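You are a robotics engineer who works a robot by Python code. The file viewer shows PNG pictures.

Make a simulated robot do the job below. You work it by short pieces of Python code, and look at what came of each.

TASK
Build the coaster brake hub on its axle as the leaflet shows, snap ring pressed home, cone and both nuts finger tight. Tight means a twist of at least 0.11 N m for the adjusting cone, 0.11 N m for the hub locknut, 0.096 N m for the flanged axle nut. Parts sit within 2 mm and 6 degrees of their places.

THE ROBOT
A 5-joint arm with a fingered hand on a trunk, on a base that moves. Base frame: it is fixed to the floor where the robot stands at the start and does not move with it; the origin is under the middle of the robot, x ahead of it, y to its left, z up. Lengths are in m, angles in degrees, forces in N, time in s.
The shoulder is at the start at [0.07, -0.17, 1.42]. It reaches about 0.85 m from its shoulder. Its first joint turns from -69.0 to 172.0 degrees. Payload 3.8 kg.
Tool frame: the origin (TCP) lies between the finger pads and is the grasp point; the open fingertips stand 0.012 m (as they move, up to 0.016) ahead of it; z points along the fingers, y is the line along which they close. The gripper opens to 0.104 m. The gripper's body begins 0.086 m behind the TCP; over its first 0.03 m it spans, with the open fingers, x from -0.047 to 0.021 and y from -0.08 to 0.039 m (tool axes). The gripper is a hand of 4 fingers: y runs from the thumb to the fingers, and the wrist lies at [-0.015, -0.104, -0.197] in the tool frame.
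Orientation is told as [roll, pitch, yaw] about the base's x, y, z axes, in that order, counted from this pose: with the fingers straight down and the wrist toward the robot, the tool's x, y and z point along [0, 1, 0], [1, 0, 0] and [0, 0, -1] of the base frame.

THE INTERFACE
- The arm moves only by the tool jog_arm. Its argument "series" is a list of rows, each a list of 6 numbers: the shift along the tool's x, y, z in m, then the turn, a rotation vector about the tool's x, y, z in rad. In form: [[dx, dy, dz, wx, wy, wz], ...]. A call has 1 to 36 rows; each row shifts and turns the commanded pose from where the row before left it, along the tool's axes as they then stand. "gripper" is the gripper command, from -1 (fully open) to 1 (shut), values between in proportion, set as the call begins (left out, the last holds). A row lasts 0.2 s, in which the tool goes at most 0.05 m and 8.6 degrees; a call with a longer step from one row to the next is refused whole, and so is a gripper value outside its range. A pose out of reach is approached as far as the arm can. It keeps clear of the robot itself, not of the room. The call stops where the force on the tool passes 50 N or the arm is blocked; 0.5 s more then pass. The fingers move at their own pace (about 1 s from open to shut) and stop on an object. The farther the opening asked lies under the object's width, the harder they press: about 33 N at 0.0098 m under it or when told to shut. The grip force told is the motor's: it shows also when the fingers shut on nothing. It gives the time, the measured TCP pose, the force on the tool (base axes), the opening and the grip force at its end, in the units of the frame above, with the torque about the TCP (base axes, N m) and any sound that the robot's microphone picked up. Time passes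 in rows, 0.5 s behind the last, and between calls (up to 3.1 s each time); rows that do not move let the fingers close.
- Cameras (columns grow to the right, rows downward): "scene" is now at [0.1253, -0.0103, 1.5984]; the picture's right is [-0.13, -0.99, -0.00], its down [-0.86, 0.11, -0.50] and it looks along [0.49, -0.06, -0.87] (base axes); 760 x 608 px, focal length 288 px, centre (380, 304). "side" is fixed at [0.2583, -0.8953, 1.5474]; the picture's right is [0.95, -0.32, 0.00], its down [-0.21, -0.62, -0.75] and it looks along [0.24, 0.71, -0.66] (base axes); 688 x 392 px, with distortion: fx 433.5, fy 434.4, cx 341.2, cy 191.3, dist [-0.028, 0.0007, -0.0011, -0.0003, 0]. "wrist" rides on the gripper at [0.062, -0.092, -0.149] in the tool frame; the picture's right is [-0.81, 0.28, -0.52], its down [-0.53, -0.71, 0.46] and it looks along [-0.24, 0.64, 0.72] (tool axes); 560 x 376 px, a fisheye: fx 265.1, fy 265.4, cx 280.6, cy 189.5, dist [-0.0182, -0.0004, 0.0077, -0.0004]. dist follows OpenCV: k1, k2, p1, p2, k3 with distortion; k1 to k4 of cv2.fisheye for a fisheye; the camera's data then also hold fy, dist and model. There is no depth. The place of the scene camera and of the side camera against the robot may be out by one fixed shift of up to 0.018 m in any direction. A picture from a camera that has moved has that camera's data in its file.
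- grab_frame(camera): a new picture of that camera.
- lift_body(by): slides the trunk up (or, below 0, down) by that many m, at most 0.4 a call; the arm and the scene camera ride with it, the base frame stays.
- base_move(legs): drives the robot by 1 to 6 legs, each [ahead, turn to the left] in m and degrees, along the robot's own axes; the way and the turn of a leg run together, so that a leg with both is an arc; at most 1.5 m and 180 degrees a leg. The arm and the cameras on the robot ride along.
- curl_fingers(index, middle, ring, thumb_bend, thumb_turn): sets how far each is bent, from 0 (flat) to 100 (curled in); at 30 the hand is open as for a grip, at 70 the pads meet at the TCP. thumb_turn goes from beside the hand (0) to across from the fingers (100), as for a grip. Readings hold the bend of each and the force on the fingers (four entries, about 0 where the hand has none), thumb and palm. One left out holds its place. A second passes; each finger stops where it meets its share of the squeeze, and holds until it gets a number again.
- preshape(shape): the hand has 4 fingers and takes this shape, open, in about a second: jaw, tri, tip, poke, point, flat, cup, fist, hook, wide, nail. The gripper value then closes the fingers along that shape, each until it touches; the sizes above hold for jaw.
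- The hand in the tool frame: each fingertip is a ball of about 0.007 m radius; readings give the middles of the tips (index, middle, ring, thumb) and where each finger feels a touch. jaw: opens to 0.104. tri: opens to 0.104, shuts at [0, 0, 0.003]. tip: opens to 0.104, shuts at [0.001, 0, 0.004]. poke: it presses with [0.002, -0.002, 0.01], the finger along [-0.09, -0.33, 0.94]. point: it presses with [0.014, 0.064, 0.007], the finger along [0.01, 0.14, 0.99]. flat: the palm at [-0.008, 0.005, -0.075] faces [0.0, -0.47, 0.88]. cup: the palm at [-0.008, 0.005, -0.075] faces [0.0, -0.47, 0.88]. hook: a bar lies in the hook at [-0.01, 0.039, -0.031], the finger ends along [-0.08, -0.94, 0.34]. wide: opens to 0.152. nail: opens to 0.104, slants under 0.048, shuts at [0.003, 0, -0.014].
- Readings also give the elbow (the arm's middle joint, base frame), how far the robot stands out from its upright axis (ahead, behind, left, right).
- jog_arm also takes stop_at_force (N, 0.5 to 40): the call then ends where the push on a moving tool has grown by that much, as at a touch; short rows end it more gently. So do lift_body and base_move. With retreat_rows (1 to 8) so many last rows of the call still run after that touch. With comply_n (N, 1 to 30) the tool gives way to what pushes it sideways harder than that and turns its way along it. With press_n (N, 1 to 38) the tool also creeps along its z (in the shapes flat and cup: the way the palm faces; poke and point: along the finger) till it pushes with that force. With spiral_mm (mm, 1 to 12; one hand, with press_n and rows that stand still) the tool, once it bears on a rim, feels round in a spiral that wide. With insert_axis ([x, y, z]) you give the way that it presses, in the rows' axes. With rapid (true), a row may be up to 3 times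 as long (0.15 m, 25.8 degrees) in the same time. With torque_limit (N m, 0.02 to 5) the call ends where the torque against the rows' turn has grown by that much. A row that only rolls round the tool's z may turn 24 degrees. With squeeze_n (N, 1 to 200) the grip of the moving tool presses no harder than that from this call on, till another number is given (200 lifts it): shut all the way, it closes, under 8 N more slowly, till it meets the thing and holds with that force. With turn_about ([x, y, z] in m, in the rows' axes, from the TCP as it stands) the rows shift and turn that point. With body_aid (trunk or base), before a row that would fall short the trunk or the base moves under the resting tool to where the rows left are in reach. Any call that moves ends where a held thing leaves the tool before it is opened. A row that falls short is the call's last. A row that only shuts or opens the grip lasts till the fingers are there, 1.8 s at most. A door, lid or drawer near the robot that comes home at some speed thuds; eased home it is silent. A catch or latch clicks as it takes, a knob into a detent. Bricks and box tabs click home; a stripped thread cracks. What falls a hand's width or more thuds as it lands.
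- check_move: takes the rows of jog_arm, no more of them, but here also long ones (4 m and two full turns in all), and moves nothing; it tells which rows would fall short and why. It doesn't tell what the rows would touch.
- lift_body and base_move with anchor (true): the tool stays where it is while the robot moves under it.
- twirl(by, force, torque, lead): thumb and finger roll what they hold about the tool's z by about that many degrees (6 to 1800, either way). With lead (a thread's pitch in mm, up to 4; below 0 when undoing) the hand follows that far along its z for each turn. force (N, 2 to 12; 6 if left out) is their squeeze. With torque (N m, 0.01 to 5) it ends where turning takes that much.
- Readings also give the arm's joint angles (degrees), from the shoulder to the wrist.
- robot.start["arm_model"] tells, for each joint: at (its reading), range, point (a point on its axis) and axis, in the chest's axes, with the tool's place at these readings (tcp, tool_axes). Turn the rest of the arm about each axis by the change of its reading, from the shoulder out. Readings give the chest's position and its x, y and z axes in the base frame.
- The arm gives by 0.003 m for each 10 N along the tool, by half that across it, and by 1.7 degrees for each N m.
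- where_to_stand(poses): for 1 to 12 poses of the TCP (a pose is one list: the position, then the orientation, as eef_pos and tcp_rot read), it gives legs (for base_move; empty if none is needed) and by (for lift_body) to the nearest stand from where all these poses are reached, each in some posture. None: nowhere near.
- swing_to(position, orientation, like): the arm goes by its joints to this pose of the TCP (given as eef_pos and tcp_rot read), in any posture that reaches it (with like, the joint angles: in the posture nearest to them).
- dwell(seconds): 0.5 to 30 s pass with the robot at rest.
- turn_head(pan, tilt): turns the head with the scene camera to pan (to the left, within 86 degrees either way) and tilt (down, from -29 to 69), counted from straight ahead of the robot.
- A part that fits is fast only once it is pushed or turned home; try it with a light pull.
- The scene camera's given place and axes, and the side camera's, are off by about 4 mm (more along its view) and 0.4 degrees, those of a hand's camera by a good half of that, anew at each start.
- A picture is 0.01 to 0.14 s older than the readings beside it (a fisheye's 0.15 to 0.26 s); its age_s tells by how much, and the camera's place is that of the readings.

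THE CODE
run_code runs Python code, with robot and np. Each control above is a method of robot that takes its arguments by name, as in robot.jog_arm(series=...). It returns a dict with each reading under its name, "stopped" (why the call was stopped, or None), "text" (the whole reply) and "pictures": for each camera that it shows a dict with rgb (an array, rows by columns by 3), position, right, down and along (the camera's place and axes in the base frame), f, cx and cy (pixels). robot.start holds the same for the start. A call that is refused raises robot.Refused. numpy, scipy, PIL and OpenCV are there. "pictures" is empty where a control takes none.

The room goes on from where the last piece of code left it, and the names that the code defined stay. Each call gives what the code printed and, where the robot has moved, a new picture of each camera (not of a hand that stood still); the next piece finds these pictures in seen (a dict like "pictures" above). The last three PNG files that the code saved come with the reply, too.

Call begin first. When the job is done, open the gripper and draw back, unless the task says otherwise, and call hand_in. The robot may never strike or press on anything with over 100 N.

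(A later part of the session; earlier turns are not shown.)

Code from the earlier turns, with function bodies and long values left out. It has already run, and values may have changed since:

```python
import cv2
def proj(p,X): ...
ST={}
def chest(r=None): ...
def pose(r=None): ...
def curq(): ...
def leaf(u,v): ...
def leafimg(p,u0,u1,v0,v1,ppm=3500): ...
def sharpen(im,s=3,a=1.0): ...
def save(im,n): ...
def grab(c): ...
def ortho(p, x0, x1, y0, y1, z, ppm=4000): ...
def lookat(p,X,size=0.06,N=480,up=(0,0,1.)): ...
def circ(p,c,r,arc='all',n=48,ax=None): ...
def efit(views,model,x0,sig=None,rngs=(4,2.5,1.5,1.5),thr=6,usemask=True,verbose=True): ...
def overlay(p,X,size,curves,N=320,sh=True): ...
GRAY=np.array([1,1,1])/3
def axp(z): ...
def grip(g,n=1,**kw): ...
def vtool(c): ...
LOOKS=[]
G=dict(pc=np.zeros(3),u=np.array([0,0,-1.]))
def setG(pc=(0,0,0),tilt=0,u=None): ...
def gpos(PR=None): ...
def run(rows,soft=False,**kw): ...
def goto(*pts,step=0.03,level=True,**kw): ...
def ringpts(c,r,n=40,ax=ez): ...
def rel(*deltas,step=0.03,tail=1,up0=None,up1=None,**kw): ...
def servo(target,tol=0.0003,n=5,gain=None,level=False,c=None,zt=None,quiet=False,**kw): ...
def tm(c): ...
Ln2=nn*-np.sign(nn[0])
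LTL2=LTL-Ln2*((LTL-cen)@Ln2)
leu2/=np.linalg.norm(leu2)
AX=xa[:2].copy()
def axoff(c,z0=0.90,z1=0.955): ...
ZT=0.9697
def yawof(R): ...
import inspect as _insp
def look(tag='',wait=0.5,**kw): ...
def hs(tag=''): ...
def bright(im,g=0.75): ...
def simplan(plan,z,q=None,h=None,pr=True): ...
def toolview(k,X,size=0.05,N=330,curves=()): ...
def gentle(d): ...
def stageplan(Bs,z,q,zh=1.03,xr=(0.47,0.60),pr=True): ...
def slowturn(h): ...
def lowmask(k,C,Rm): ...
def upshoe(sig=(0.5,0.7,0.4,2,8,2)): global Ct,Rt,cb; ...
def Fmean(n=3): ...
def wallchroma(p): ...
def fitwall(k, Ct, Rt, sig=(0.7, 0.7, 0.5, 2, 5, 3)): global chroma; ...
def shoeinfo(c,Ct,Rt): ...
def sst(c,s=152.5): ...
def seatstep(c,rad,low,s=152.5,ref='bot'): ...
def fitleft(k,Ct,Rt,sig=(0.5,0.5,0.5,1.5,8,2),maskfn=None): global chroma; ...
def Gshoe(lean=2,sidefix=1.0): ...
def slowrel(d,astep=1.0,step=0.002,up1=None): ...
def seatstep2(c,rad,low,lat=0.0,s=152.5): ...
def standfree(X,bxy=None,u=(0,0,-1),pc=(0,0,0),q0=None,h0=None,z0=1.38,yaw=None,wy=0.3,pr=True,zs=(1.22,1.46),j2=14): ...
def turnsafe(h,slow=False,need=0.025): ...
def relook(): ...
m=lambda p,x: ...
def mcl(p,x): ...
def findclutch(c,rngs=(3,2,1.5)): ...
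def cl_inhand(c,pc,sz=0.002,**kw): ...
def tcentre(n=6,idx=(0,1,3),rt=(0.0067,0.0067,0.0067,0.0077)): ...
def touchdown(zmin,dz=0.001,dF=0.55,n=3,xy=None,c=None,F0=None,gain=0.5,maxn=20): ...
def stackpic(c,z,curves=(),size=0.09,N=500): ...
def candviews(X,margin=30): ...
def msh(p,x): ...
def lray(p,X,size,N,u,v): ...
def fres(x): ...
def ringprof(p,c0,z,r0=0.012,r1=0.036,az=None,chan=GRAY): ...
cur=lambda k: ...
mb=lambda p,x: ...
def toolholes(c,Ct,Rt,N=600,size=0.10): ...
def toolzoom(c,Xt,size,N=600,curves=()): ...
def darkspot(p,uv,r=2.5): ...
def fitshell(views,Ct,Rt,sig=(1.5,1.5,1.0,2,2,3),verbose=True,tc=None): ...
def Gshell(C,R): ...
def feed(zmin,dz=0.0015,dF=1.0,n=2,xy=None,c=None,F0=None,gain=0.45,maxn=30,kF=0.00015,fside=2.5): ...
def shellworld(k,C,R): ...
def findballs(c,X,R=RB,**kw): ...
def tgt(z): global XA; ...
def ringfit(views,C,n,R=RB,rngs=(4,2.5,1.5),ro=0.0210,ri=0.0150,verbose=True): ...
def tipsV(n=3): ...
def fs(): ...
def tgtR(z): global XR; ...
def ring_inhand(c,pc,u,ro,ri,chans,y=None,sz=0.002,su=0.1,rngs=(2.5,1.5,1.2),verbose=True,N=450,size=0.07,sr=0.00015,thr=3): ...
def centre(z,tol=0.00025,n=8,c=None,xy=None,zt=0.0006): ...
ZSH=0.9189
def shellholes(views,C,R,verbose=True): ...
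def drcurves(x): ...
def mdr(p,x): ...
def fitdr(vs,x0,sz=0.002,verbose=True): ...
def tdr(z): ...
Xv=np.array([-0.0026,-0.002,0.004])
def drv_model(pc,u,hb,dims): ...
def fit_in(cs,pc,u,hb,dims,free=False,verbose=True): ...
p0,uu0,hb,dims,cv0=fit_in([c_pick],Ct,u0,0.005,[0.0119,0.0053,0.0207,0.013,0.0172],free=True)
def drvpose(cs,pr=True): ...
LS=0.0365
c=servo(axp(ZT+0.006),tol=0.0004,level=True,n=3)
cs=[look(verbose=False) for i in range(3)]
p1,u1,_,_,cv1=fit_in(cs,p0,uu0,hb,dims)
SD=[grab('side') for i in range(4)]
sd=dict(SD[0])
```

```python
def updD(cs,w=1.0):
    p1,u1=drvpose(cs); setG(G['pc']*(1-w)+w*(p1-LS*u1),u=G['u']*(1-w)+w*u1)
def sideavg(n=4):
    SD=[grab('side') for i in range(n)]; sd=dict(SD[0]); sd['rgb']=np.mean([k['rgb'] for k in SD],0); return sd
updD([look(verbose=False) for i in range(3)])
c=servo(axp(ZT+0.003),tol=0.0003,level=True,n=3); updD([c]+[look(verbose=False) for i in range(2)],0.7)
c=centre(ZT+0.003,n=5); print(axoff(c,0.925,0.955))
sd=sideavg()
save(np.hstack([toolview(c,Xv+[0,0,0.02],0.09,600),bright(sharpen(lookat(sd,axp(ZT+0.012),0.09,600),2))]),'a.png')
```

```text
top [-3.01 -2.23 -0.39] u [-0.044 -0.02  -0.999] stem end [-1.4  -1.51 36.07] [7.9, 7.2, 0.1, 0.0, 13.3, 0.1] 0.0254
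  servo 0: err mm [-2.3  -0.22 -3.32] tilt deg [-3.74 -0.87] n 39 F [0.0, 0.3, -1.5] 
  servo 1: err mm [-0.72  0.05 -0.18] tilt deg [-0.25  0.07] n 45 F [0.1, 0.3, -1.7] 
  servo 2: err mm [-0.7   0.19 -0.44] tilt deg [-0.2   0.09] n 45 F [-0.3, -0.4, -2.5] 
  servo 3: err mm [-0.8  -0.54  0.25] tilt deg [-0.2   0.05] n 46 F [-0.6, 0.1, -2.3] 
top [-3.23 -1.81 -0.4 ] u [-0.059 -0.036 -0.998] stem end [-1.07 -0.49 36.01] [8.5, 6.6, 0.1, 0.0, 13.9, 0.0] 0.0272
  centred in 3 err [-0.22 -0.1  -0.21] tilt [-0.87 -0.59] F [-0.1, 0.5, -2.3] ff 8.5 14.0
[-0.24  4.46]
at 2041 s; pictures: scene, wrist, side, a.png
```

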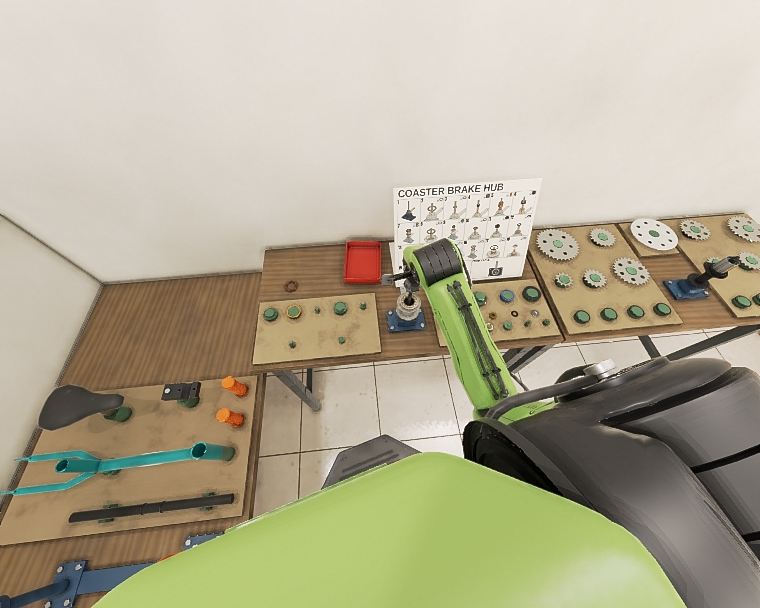

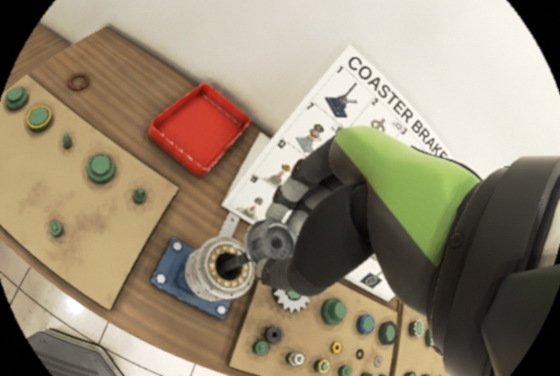

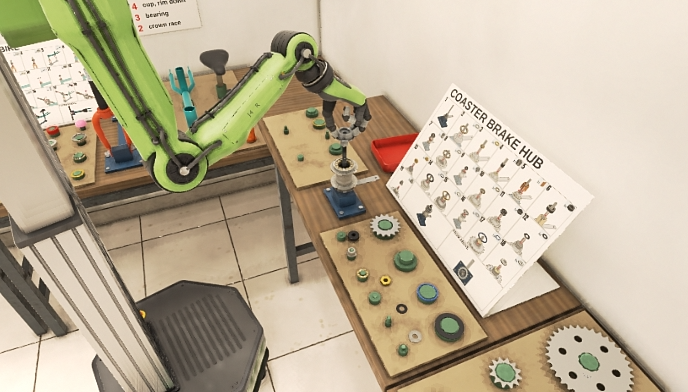

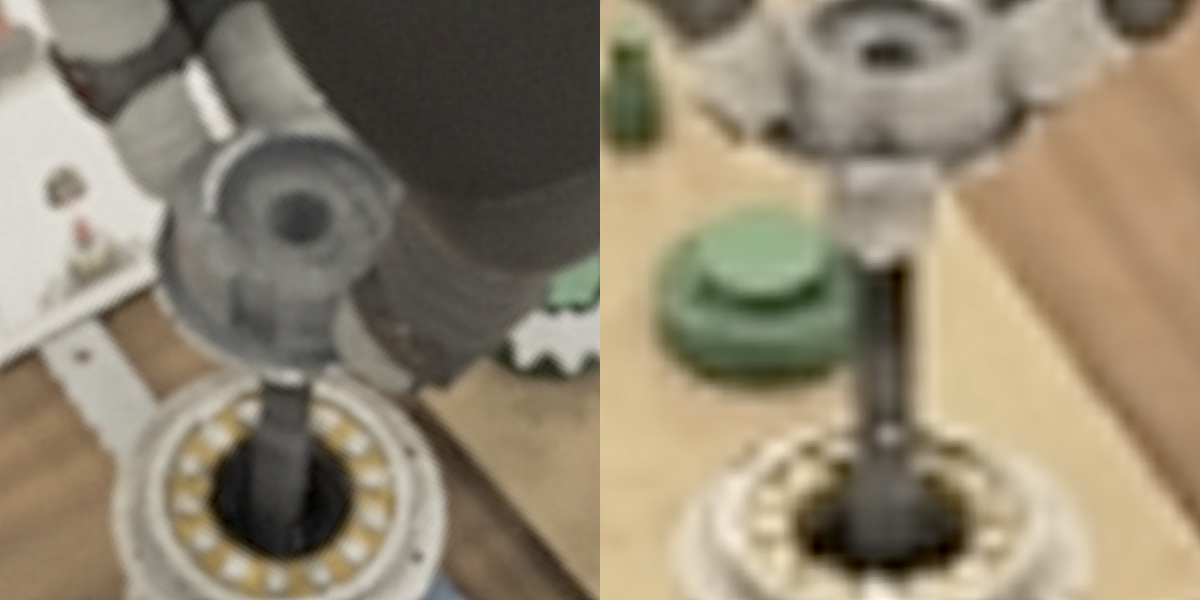

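```python
F0=Fmean(5)
c=touchdown(ZT-0.006,dz=0.0012,dF=0.7,n=2,xy=AX+[0.0003,0],F0=F0); drvpose([c])
sd=sideavg()
save(np.hstack([toolview(c,Xv+[0,0,0.02],0.09,600),bright(sharpen(lookat(sd,axp(ZT+0.012),0.09,600),2))]),'a.png')
```

```text
F0 [ 0.03  0.01 -1.2 ]
  z 971.57 xy err [0.68 0.25] dF [ 0.06 -0.15 -0.09] ff [8.4, 6.4, 0.0, 0.0, 13.8, 0.0] 0.0272
  z 970.68 xy err [0.15 0.7 ] dF [-0.1   0.38  0.09] ff [8.5, 6.4, 0.0, 0.0, 13.9, 0.0] 0.0272
  z 969.08 xy err [-0.43 -0.3 ] dF [-0.12 -0.07  0.  ] ff [8.7, 6.7, 0.0, 0.1, 13.8, 0.1] 0.0272
  z 966.89 xy err [0.1  0.14] dF [1.36 0.22 0.34] ff [9.2, 7.1, 0.0, 0.1, 12.9, 0.1] 0.0272
  z 966.49 xy err [0.47 0.4 ] dF [2.34 0.88 0.62] ff [8.9, 7.3, 0.0, 0.0, 11.7, 0.0] 0.0266
  z 964.66 xy err [0.57 0.01] dF [2.55 0.56 0.67] ff [8.9, 7.7, 0.0, 0.1, 11.6, 0.0] 0.0266
  z 964.58 xy err [0.56 0.21] dF [2.78 0.41 0.62] ff [8.8, 7.0, 0.0, 0.0, 11.8, 0.0] 0.0269
  z 963.39 xy err [0.24 0.04] dF [1.54 0.51 0.42] ff [8.4, 6.9, 0.0, 0.1, 12.0, 0.0] 0.0266
top [-3.09 -1.71 -0.46] u [-0.069 -0.03  -0.997] stem end [-0.58 -0.61 35.94] [8.4, 6.9, 0.0, 0.1, 12.0, 0.0] 0.0266
at 2058 s; pictures: scene, wrist, side, a.png
```

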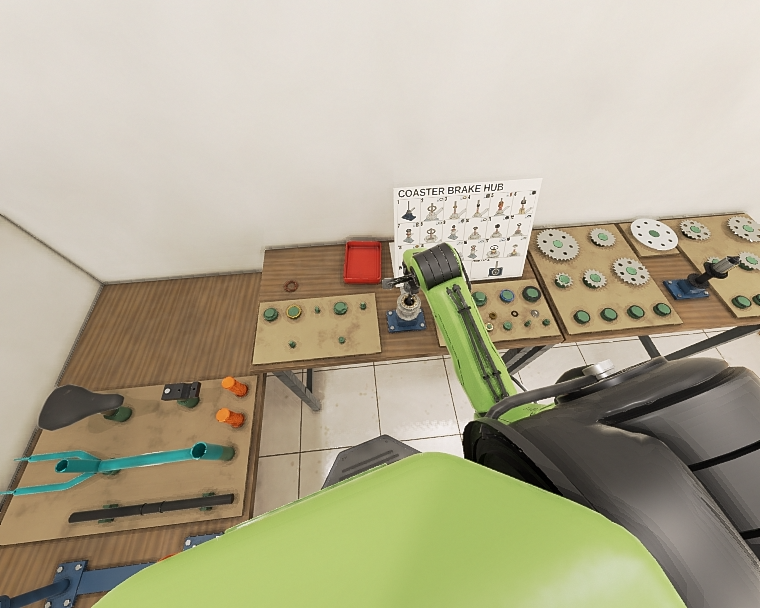

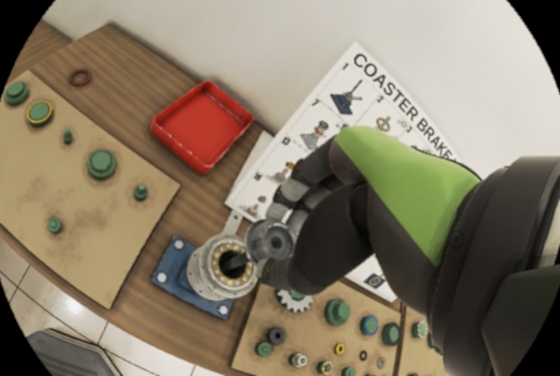

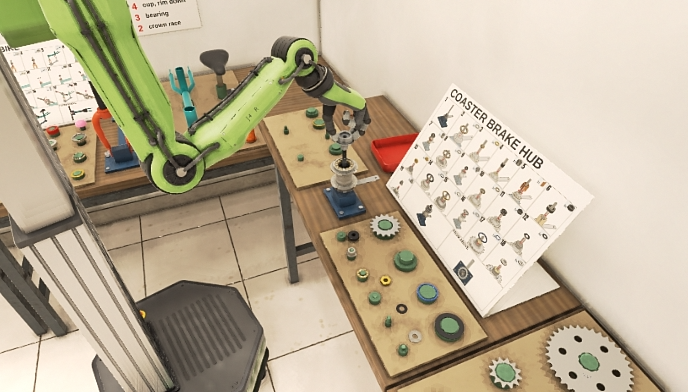

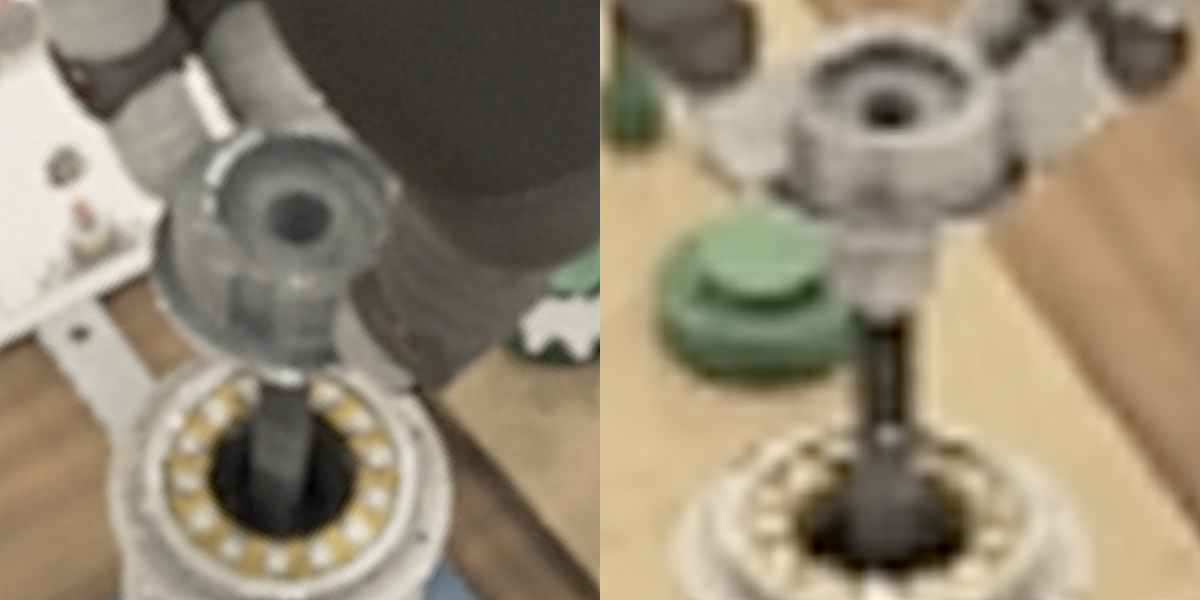

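```python
p1,u1=drvpose([c,look(verbose=False)]); setG(p1,u=G['u']); print(gpos(vtool(c)))
c=feed(0.975,dz=0.003,dF=2.0,F0=F0,xy=AX+[0.0004,0.0002],fside=4); drvpose([c])
sd=sideavg()
save(np.hstack([toolview(c,Xv+[0,0,0.02],0.09,600),bright(sharpen(lookat(sd,axp(ZT-0.012),0.09,600),2))]),'a.png')
```

```text
top [-3.19 -1.66 -0.43] u [-0.086 -0.025 -0.996] stem end [-0.04 -0.74 35.92] [8.5, 7.1, 0.0, 0.1, 11.9, 0.0] 0.0266
(array([ 0.5223, -0.148 ,  0.9999]), array([-0.0176, -0.0108,  0.9998]))
  z 996.45 off axis [ 0.05 -0.35] dF [ 0.78  0.46 -0.16] ff 7.9 12.4 0.0266
  z 992.87 off axis [0.63 0.23] dF [ 0.06 -0.1  -0.04] ff 7.6 12.6 0.0266
  z 989.72 off axis [-0.01  0.15] dF [0.45 0.21 0.09] ff 7.8 12.3 0.0266
  z 987.35 off axis [0.61 0.67] dF [-0.24 -0.27  0.07] ff 7.3 12.6 0.0266
  z 984.24 off axis [1.13 0.39] dF [-2.45 -0.06 -0.64] ff 7.1 13.7 0.0263
  z 981.46 off axis [0.73 0.47] dF [-0.74 -0.04  0.74] ff 8.0 13.2 0.0264
  z 978.18 off axis [0.61 0.06] dF [-0.72  0.22  0.81] ff 7.9 13.1 0.0264
  z 975.02 off axis [0.32 0.19] dF [-0.18 -0.08  0.92] ff 7.5 12.8 0.0257
top [-2.85 -2.13 -0.54] u [-0.041  0.005 -0.999] stem end [-1.37 -2.33 35.93] [7.5, 5.9, 0.1, 0.1, 12.8, 0.0] 0.0257
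at 2075 s; pictures: scene, wrist, side, a.png
```

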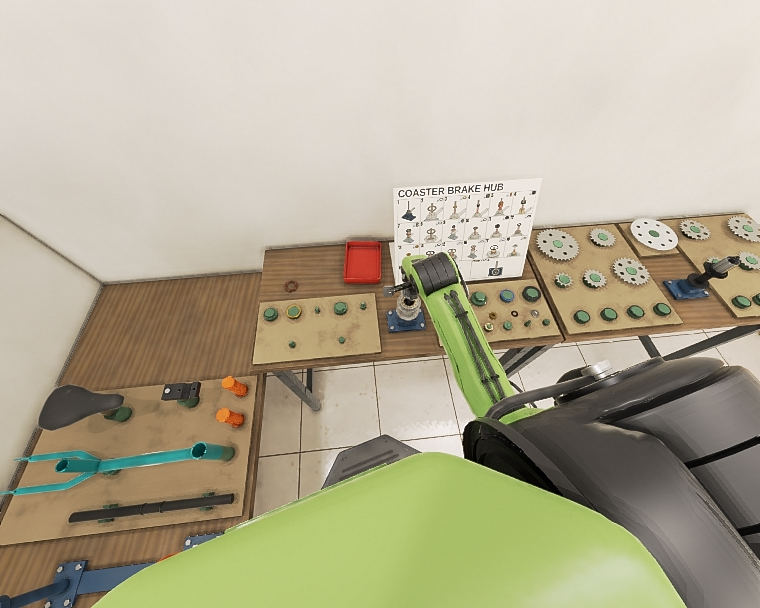

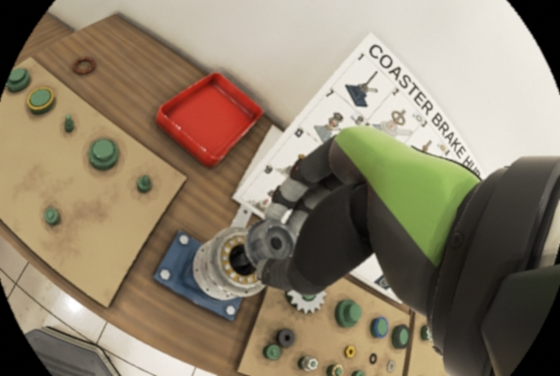

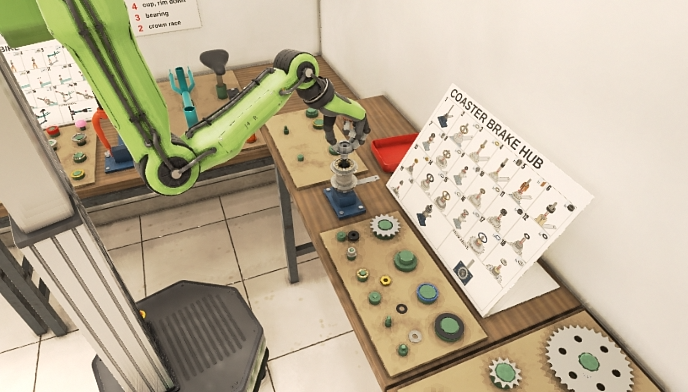

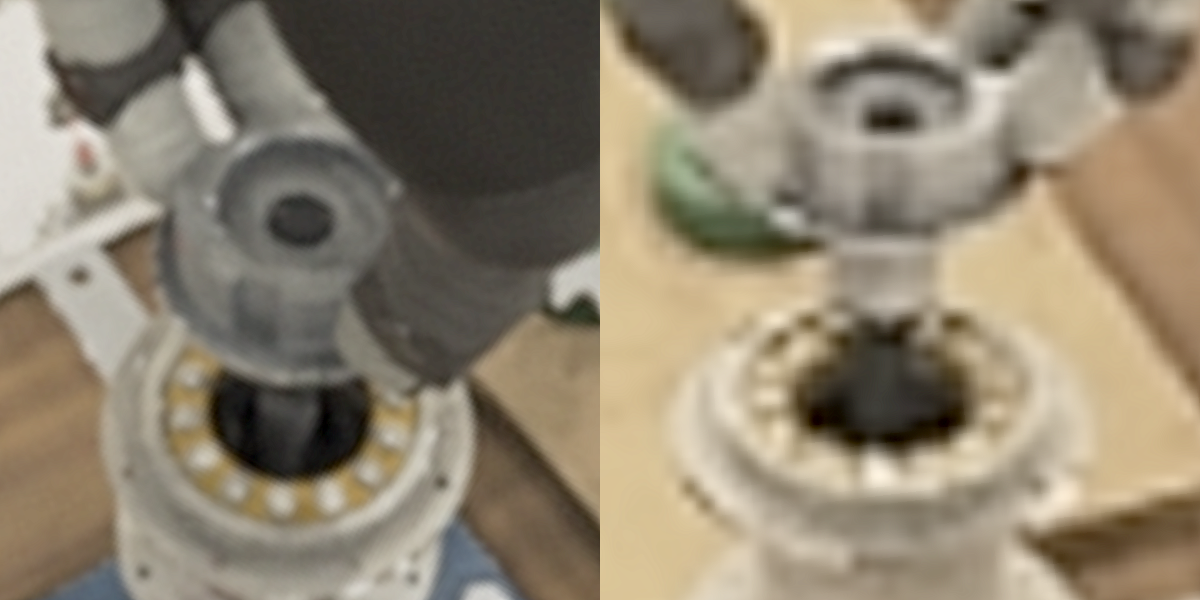

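```python
setG(p1*0.5+0.5*np.array([-0.00285,-0.0021,-0.0005]),u=(-0.042,-0.008,-1))
um=gpos(vtool(c))[1]; print(um)
rel((0,0,-0.002),up0=um,step=0.002); print(Fmean(2)-F0)
c=feed(0.948,dz=0.003,dF=2.5,F0=F0,xy=AX+[0.0001,0.0001],fside=4); drvpose([c])
c=feed(0.928,dz=0.0015,dF=2.5,F0=F0,xy=AX+[0.0001,0.0001],fside=4,c=c); drvpose([c]); print(ST['touch'],ST['finger forces'])
sd=sideavg()
save(np.hstack([toolview(c,Xv+[0,0,0.01],0.09,600),bright(sharpen(lookat(sd,axp(0.925),0.09,600),2))]),'a.png')
```

```text
[0.0059 0.0037 0.9999]
[-0.485 -1.689  0.433]
  z 970.03 off axis [-0.05  0.63] dF [-0.74 -0.66  0.59] ff 7.5 13.5 0.0255
  z 967.78 off axis [0.05 0.13] dF [-0.64  0.28  0.54] ff 7.7 13.3 0.0255
  z 964.74 off axis [ 0.15 -0.08] dF [-0.6  -0.1   0.64] ff 8.1 13.2 0.0255
  z 961.27 off axis [0.08 0.41] dF [-0.48 -0.95  0.89] ff 7.6 13.4 0.0255
  z 958.62 off axis [0.15 0.19] dF [-0.27  0.27  0.25] ff 9.6 13.7 0.0257
  z 955.28 off axis [-0.27  0.12] dF [1.5 0.6 0.7] ff 9.9 13.1 0.0257
  z 952.07 off axis [-0.    0.23] dF [-0.16  1.46  0.85] ff 9.7 13.8 0.0258
  z 949.64 off axis [0.07 0.26] dF [-0.03  0.9   0.48] ff 9.6 13.6 0.0258
  z 948.47 off axis [0.1  0.04] dF [-0.47  2.03  0.63] ff 8.5 13.5 0.0261
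  z 947.80 off axis [ 0.22 -0.12] dF [-0.54  0.99  0.25] ff 8.4 13.5 0.0266
top [-2.28 -2.33 -0.54] u [-0.024 -0.02  -1.   ] stem end [-1.41 -1.59 35.94] [8.4, 5.8, 0.0, 0.0, 13.5, 0.1] 0.0266
  z 946.36 off axis [ 0.05 -0.01] dF [-0.17  0.58  0.87] ff 8.5 13.5 0.0266
  z 944.58 off axis [0.03 0.27] dF [-0.76 -0.21 -0.23] ff 8.1 13.4 0.0266
  z 942.39 off axis [-0.03  0.51] dF [ 0.   -0.57 -0.11] ff 8.0 13.6 0.0267
  z 941.24 off axis [-0.06 -0.3 ] dF [ 0.38  0.2  -0.41] ff 8.4 13.4 0.0267
  z 940.07 off axis [ 0.04 -0.29] dF [-0.46  0.62  0.52] ff 8.3 13.6 0.0267
  z 938.49 off axis [-0.45 -0.29] dF [1.2  0.52 0.23] ff 8.8 12.9 0.0267
  z 937.13 off axis [0.01 0.13] dF [ 0.28 -0.19 -0.08] ff 8.3 13.3 0.0267
  z 935.30 off axis [-0.36  0.02] dF [ 0.54  0.2  -0.2 ] ff 9.3 13.5 0.0268
  z 934.52 off axis [-0.26  0.92] dF [-0.1  -0.33  2.77] ff 9.0 13.7 0.0275
top [-3.14 -2.19 -0.62] u [ 0.011 -0.035 -0.999] stem end [-3.53 -0.92 35.86] [9.0, 8.0, 0.1, 0.1, 13.7, 0.0] 0.0275
[[0.0065, 0.0158, 0.004], [-0.0078, 0.0169, 0.0042], None, [-0.0002, -0.0172, 0.0034]] [9.0, 8.0, 0.1, 0.1, 13.7, 0.0]
at 2112 s; pictures: scene, wrist, side, a.png
```

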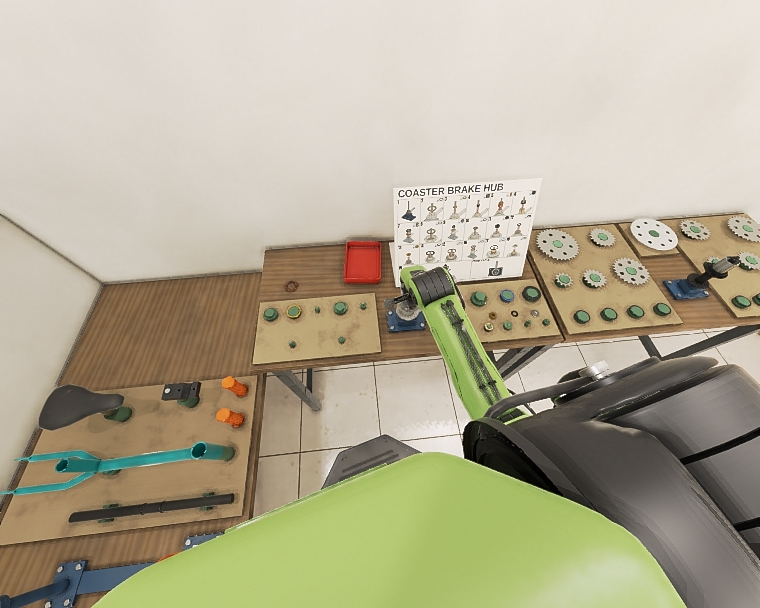

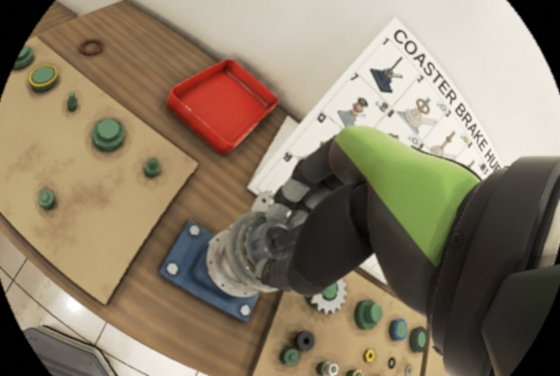

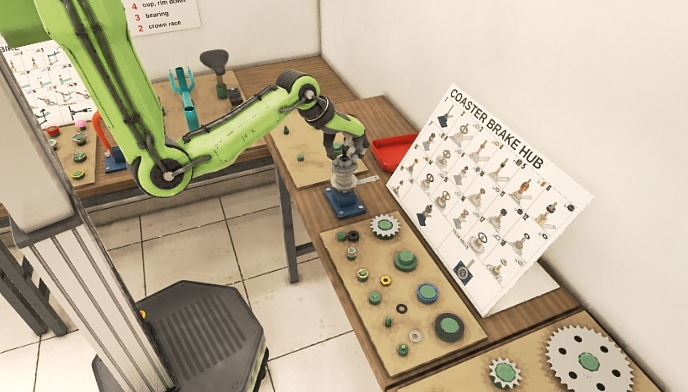

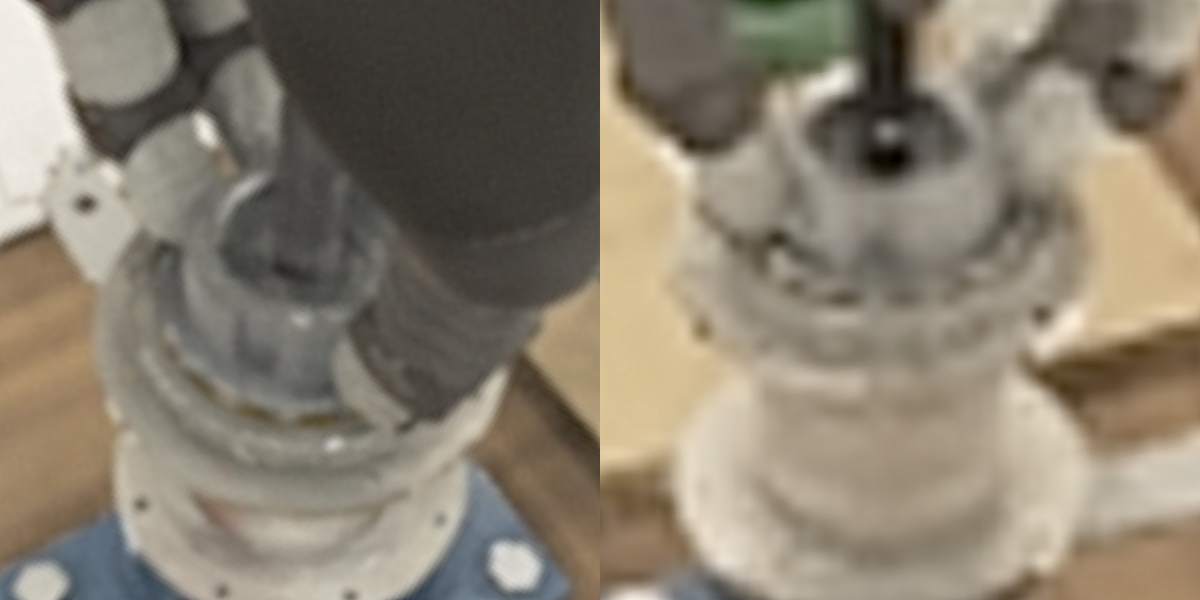

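```python
r=run([[0]*6]*10,press_n=4,insert_axis=list(-G['u'])); c=look(verbose=False); print(gpos(vtool(c))[0]*1000,Fmean(3)-F0,ST['finger forces']); drvpose([c])
r=run([[0]*6]*10,press_n=7,insert_axis=list(-G['u'])); c=look(verbose=False); print(gpos(vtool(c))[0]*1000,Fmean(3)-F0,ST['finger forces']); drvpose([c]); print(ST['touch'])
save(toolview(c,Xv+[0,0,0.01],0.08,700),'a.png')
```

```text
[ 522.5531 -146.5147  934.628 ] [-0.5667 -0.6407  4.5113] [7.6, 9.3, 0.0, 0.0, 13.7, 0.0]
top [-2.63 -2.13 -0.66] u [ 0.076 -0.    -0.997] stem end [-5.39 -2.12 35.74] [9.8, 6.9, 0.0, 0.1, 14.1, 0.1] 0.0261
[ 522.818  -146.9364  934.893 ] [-0.8467 -0.3673  6.848 ] [7.7, 10.4, 0.1, 0.0, 14.3, 0.1]
top [-2.57 -2.45 -0.73] u [ 0.058 -0.003 -0.998] stem end [-4.68 -2.35 35.71] [7.7, 10.4, 0.0, 0.0, 14.4, 0.0] 0.0252
[[0.0073, 0.0157, 0.0053], [-0.006, 0.0177, 0.0064], None, [-0.0002, -0.0171, 0.0025]]
at 2120 s; pictures: scene, wrist, side, a.png
```

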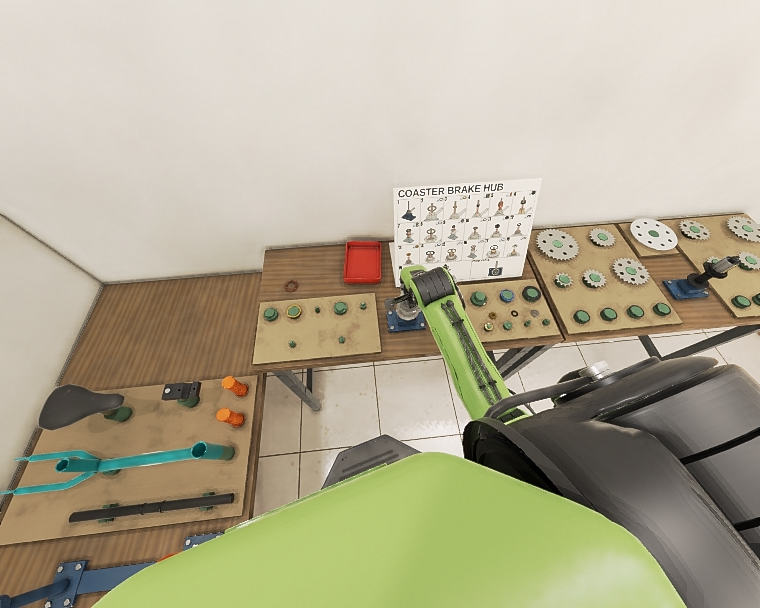

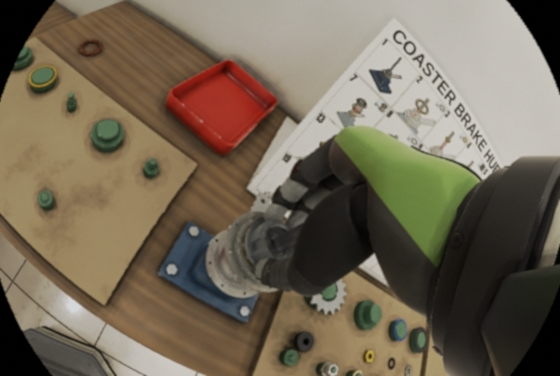

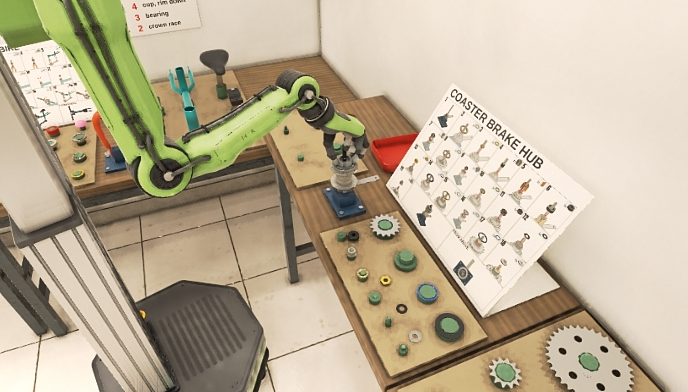

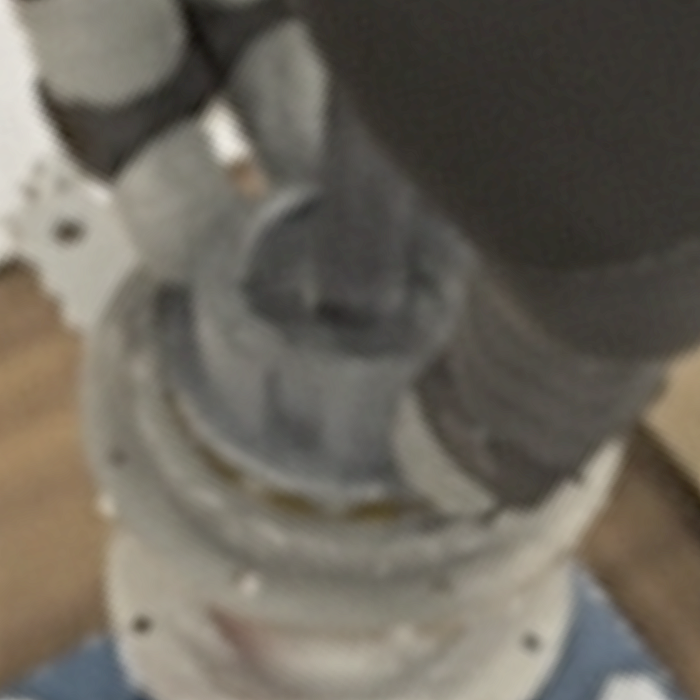

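```python
rel((0,0,0.0012),step=0.001); print(Fmean(2)-F0)
grip(0.15,6); hs(); yaw_place=yawof(pose()[1]); print('yaw place',yaw_place)
rel((0,0,0.055),step=0.01,stop_at_force=4,soft=True)
setG((-0.0025,-0.0020,0.0048),0)
VD=[]
for d in [(0.485,-0.19,1.0),(0.50,-0.215,0.95),(0.52,-0.215,0.91)]:
    goto(d,step=0.015); VD.append(look())
save(np.hstack([bright(sharpen(lookat(k,axp(0.925),0.08,480),2)) for k in VD]),'a.png')
```

```text
[-0.705  1.406  5.558]
 open 0.0434 ff 0.1 0.0 touch [None, None] q [ -2.  12. 107. -71.  16.]
yaw place 4.8
 loc n=101+0 med=0.45 w=[ 0.9 -0.5  1.4 -0.1 -0.1 -0.2] sdTCP=[0.17 0.18 0.2 ]
 loc n=139+18 med=0.41 w=[ 1.6 -1.7 -0.2 -0.6  0.3 -0.8] sdTCP=[0.09 0.1  0.15]
 loc n=126+57 med=0.39 w=[ 1.5 -0.5  0.3  0.2  2.4  0.5] sdTCP=[0.06 0.08 0.13]
at 2133 s; pictures: scene, wrist, side, a.png
```

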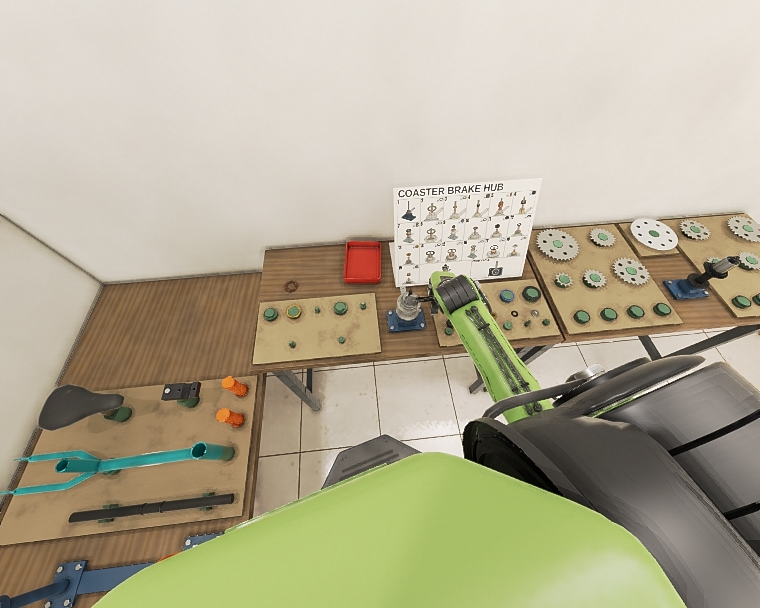

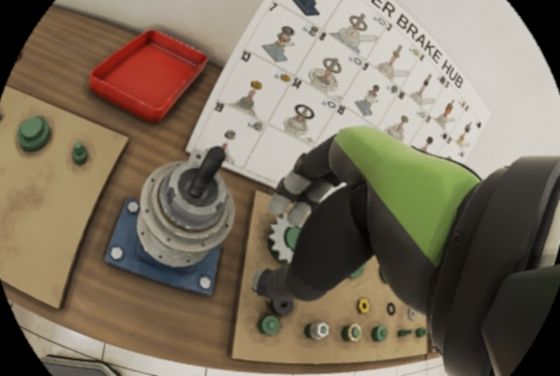

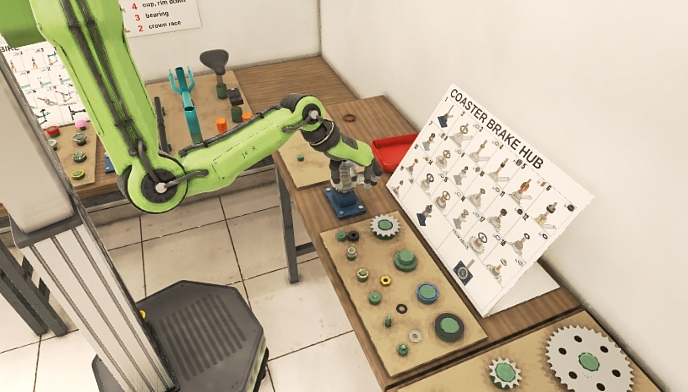

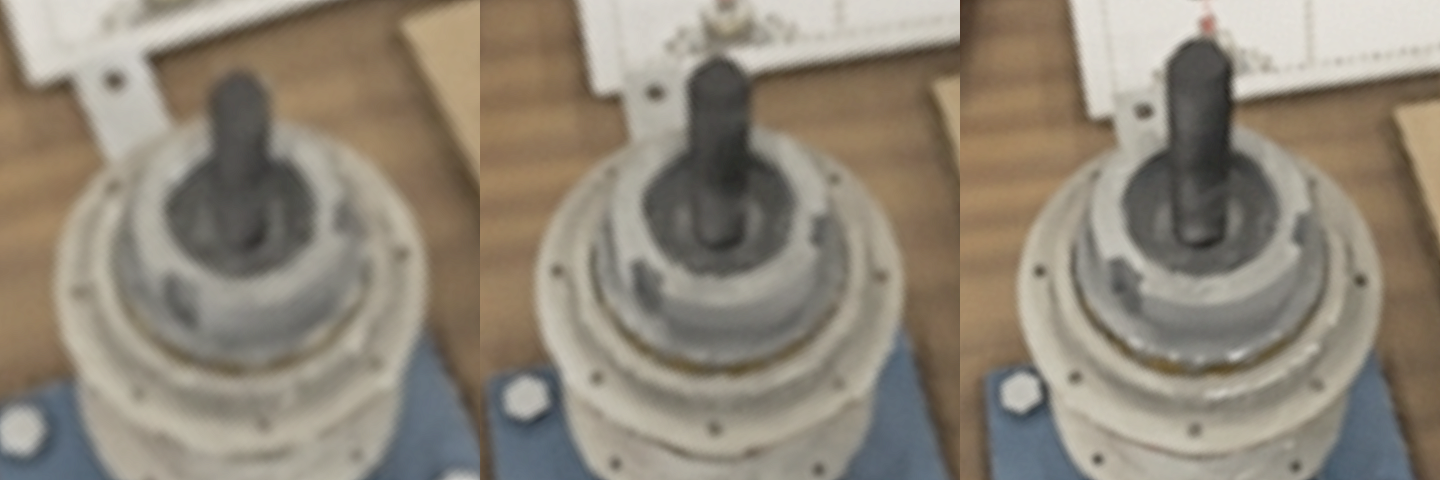

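```python
def mdr2(p,x):
    c0=np.r_[x[0],x[1],x[2]]
    return [(circ(p,c0,x[3],(-170,-25),64),GRAY),(circ(p,c0,x[3],(25,170),64),GRAY)]
xh=efit([tm(k) for k in VD],mdr2,[AX[0],AX[1],0.9335,0.0119],sig=[.0004,.0004,.003,.0005],rngs=(3,2,1.5),thr=3)
ZDR=xh[2]
cur=[ringpts(axp(ZDR),0.0172),ringpts(axp(ZDR-0.0135),0.0207),ringpts(axp(ZSH),0.0215),ringpts(axp(ZDR),xh[3])]
ims=[bright(overlay(VD[2],axp(0.925),0.06,cur,600)),bright(sharpen(ortho(VD[1],AX[0]-.025,AX[0]+.025,AX[1]-.025,AX[1]+.025,ZDR,12000),3))[:600,:600]]
ims[1]=cv2.resize(ims[1],(600,600))
save(np.hstack(ims),'a.png')
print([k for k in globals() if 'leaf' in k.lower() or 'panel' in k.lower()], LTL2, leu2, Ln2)
```

```text
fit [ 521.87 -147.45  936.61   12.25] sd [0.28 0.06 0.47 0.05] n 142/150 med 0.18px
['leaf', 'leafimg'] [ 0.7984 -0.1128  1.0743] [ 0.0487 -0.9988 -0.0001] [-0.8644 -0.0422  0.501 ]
at 2133 s; pictures: a.png
```

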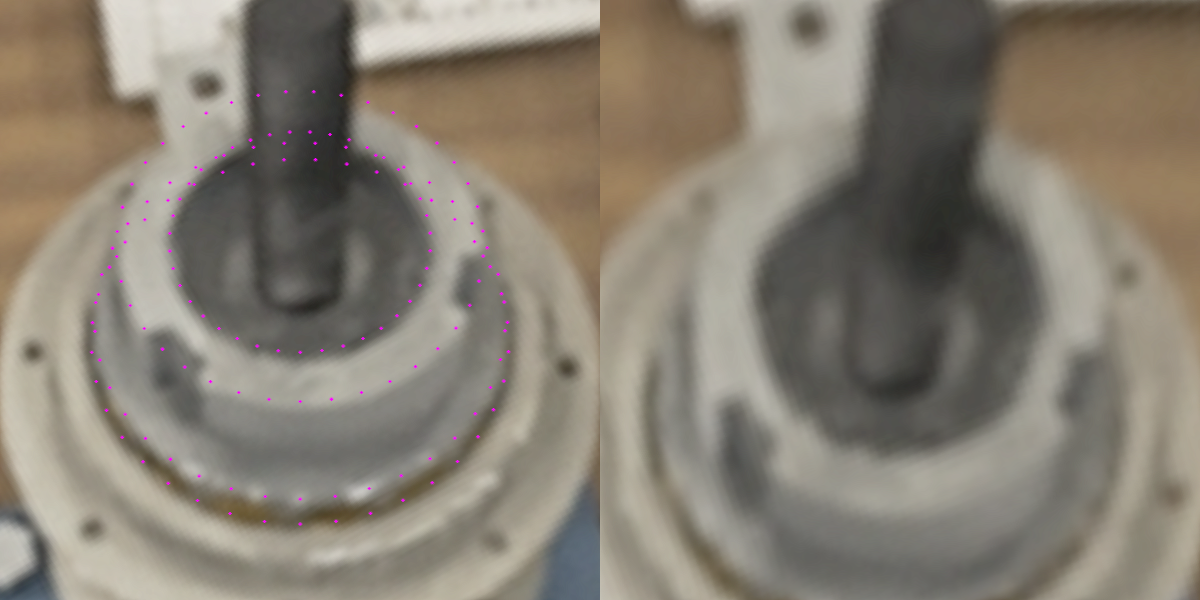

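```python
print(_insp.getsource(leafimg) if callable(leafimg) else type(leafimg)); print(type(leaf))
dn=np.cross(leu2,Ln2); dn*=-np.sign(dn[2])
def panelpt(n):
    r,cn=divmod(n-1,6); return LTL2+leu2*(0.423*(cn+0.5)/6)+dn*(0.035+0.066*(r+0.5))
for n in (9,10,11,12,14,17):
    X=panelpt(n); cand=sorted(candviews(X),key=lambda t:t[0])[:3]; print(n,[(a,b,c_) for a,b,c_,k in cand])
```

```text
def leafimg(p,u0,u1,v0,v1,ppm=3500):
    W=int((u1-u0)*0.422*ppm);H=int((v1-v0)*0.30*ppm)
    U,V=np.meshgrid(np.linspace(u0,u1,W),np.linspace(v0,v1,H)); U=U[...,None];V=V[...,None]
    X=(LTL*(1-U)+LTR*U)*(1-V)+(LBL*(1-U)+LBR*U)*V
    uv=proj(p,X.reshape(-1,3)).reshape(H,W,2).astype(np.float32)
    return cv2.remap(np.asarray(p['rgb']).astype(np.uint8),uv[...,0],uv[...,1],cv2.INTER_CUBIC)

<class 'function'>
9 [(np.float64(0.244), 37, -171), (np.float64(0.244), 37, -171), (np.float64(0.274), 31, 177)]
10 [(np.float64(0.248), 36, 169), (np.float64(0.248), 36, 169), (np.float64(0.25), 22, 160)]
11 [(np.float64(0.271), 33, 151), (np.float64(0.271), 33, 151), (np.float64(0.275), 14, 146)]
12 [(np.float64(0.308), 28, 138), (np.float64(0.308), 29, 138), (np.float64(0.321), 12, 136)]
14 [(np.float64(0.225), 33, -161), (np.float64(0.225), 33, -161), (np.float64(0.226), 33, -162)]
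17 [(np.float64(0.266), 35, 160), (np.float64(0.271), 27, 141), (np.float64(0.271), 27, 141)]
at 2133 s; pictures: none, as the robot has not moved
```

```python
def panelimg(n,N=400,size=0.075,which=0):
    X=panelpt(n); cand=sorted(candviews(X),key=lambda t:t[0]); k=cand[which][3]
    g=(np.arange(N)-(N-1)/2)*size/N; U,V=np.meshgrid(g,g)
    uv=proj(k,X+U.reshape(-1,1)*leu2+V.reshape(-1,1)*dn).reshape(N,N,2).astype(np.float32)
    return sharpen(cv2.remap(np.asarray(k['rgb']).astype(np.uint8),uv[...,0],uv[...,1],cv2.INTER_CUBIC),3)
save(np.vstack([np.hstack([panelimg(n) for n in r]) for r in ((8,9,10,11),(12,13,14,15),(16,17,18,19))]),'a.png')
```

```text
at 2133 s; pictures: a.png
```

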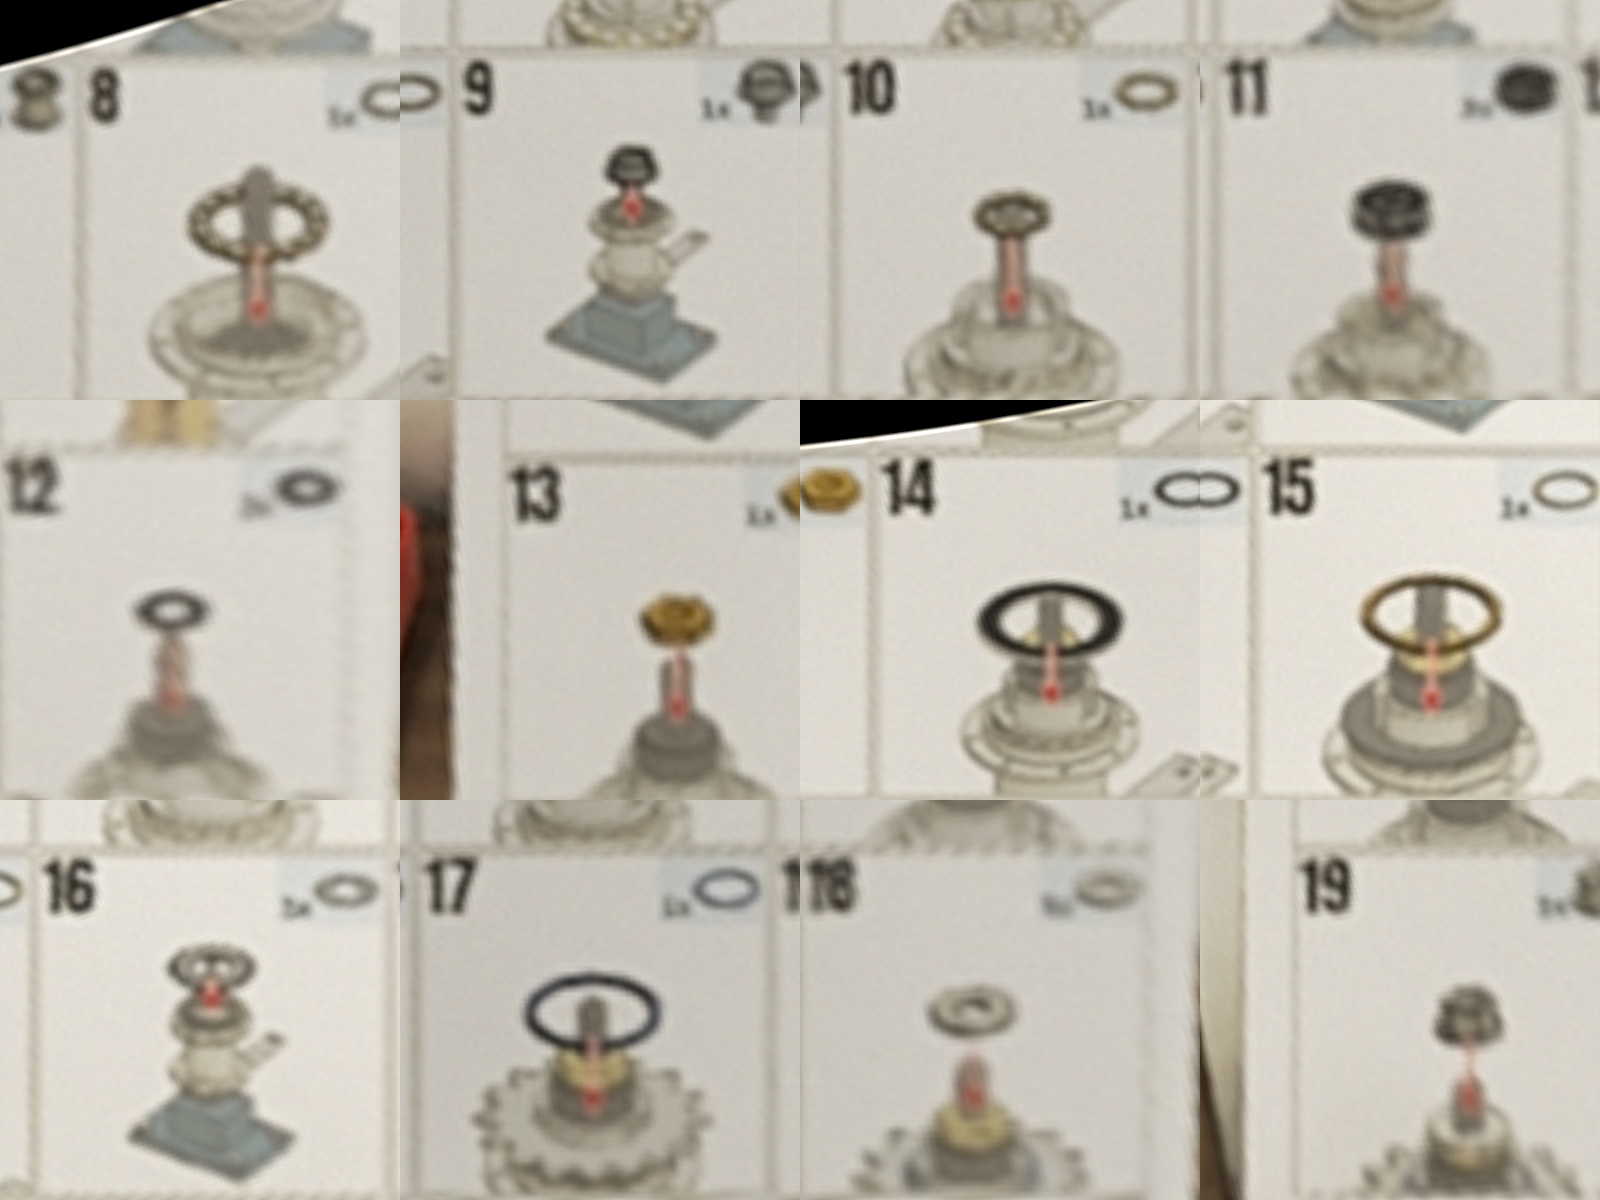

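```python
ZDR=0.9352
XS=np.array([0.479,-0.3855,0.824])
q_,h_,z_=standfree(XS,pc=G['pc'])
standfree(np.array([0.4988,-0.2786,0.82]),pc=G['pc'])
goto((0.50,-0.23,0.93),step=0.02); goto((0.49,-0.24,1.0),step=0.03)
print(simplan([(-2,(0.48,-0.36,0.90)),(None,(0.479,-0.3855,0.86)),(None,XS)],chest()[0][2]))
```

```text
[ 0.479 -0.386  0.824] cost 1.8 q [  1.  18.  90. -58.  32.] h -1.3 z 1.371 yaw -27.8 cond 3.8 {}
[ 0.499 -0.279  0.82 ] cost 1.6 q [ -3.  16.  94. -56.  26.] h 7.5 z 1.378 yaw -13.2 cond 3.6 {}
-2 [ 0.402 -0.39   0.999] -> (0.48, -0.36, 0.9) [  1.  16.  97. -64.  27.] yaw -25 cond,e [4.09 0.  ] clear 0.074
None [ 0.48 -0.36  0.9 ] -> (0.479, -0.3855, 0.86) [  2.  17.  87. -56.  29.] yaw -27 cond,e [3.861 0.   ] clear 0.034
None [ 0.479 -0.385  0.86 ] -> [ 0.479  -0.3855  0.824 ] [  3.  16.  79. -48.  27.] yaw -25 cond,e [4.204 0.   ] clear -0.002
[np.float64(4.203988012303752), np.float64(9.999999811273734e-09), np.float64(-0.0021999990599820187)]
at 2135 s; pictures: scene, wrist, side
```

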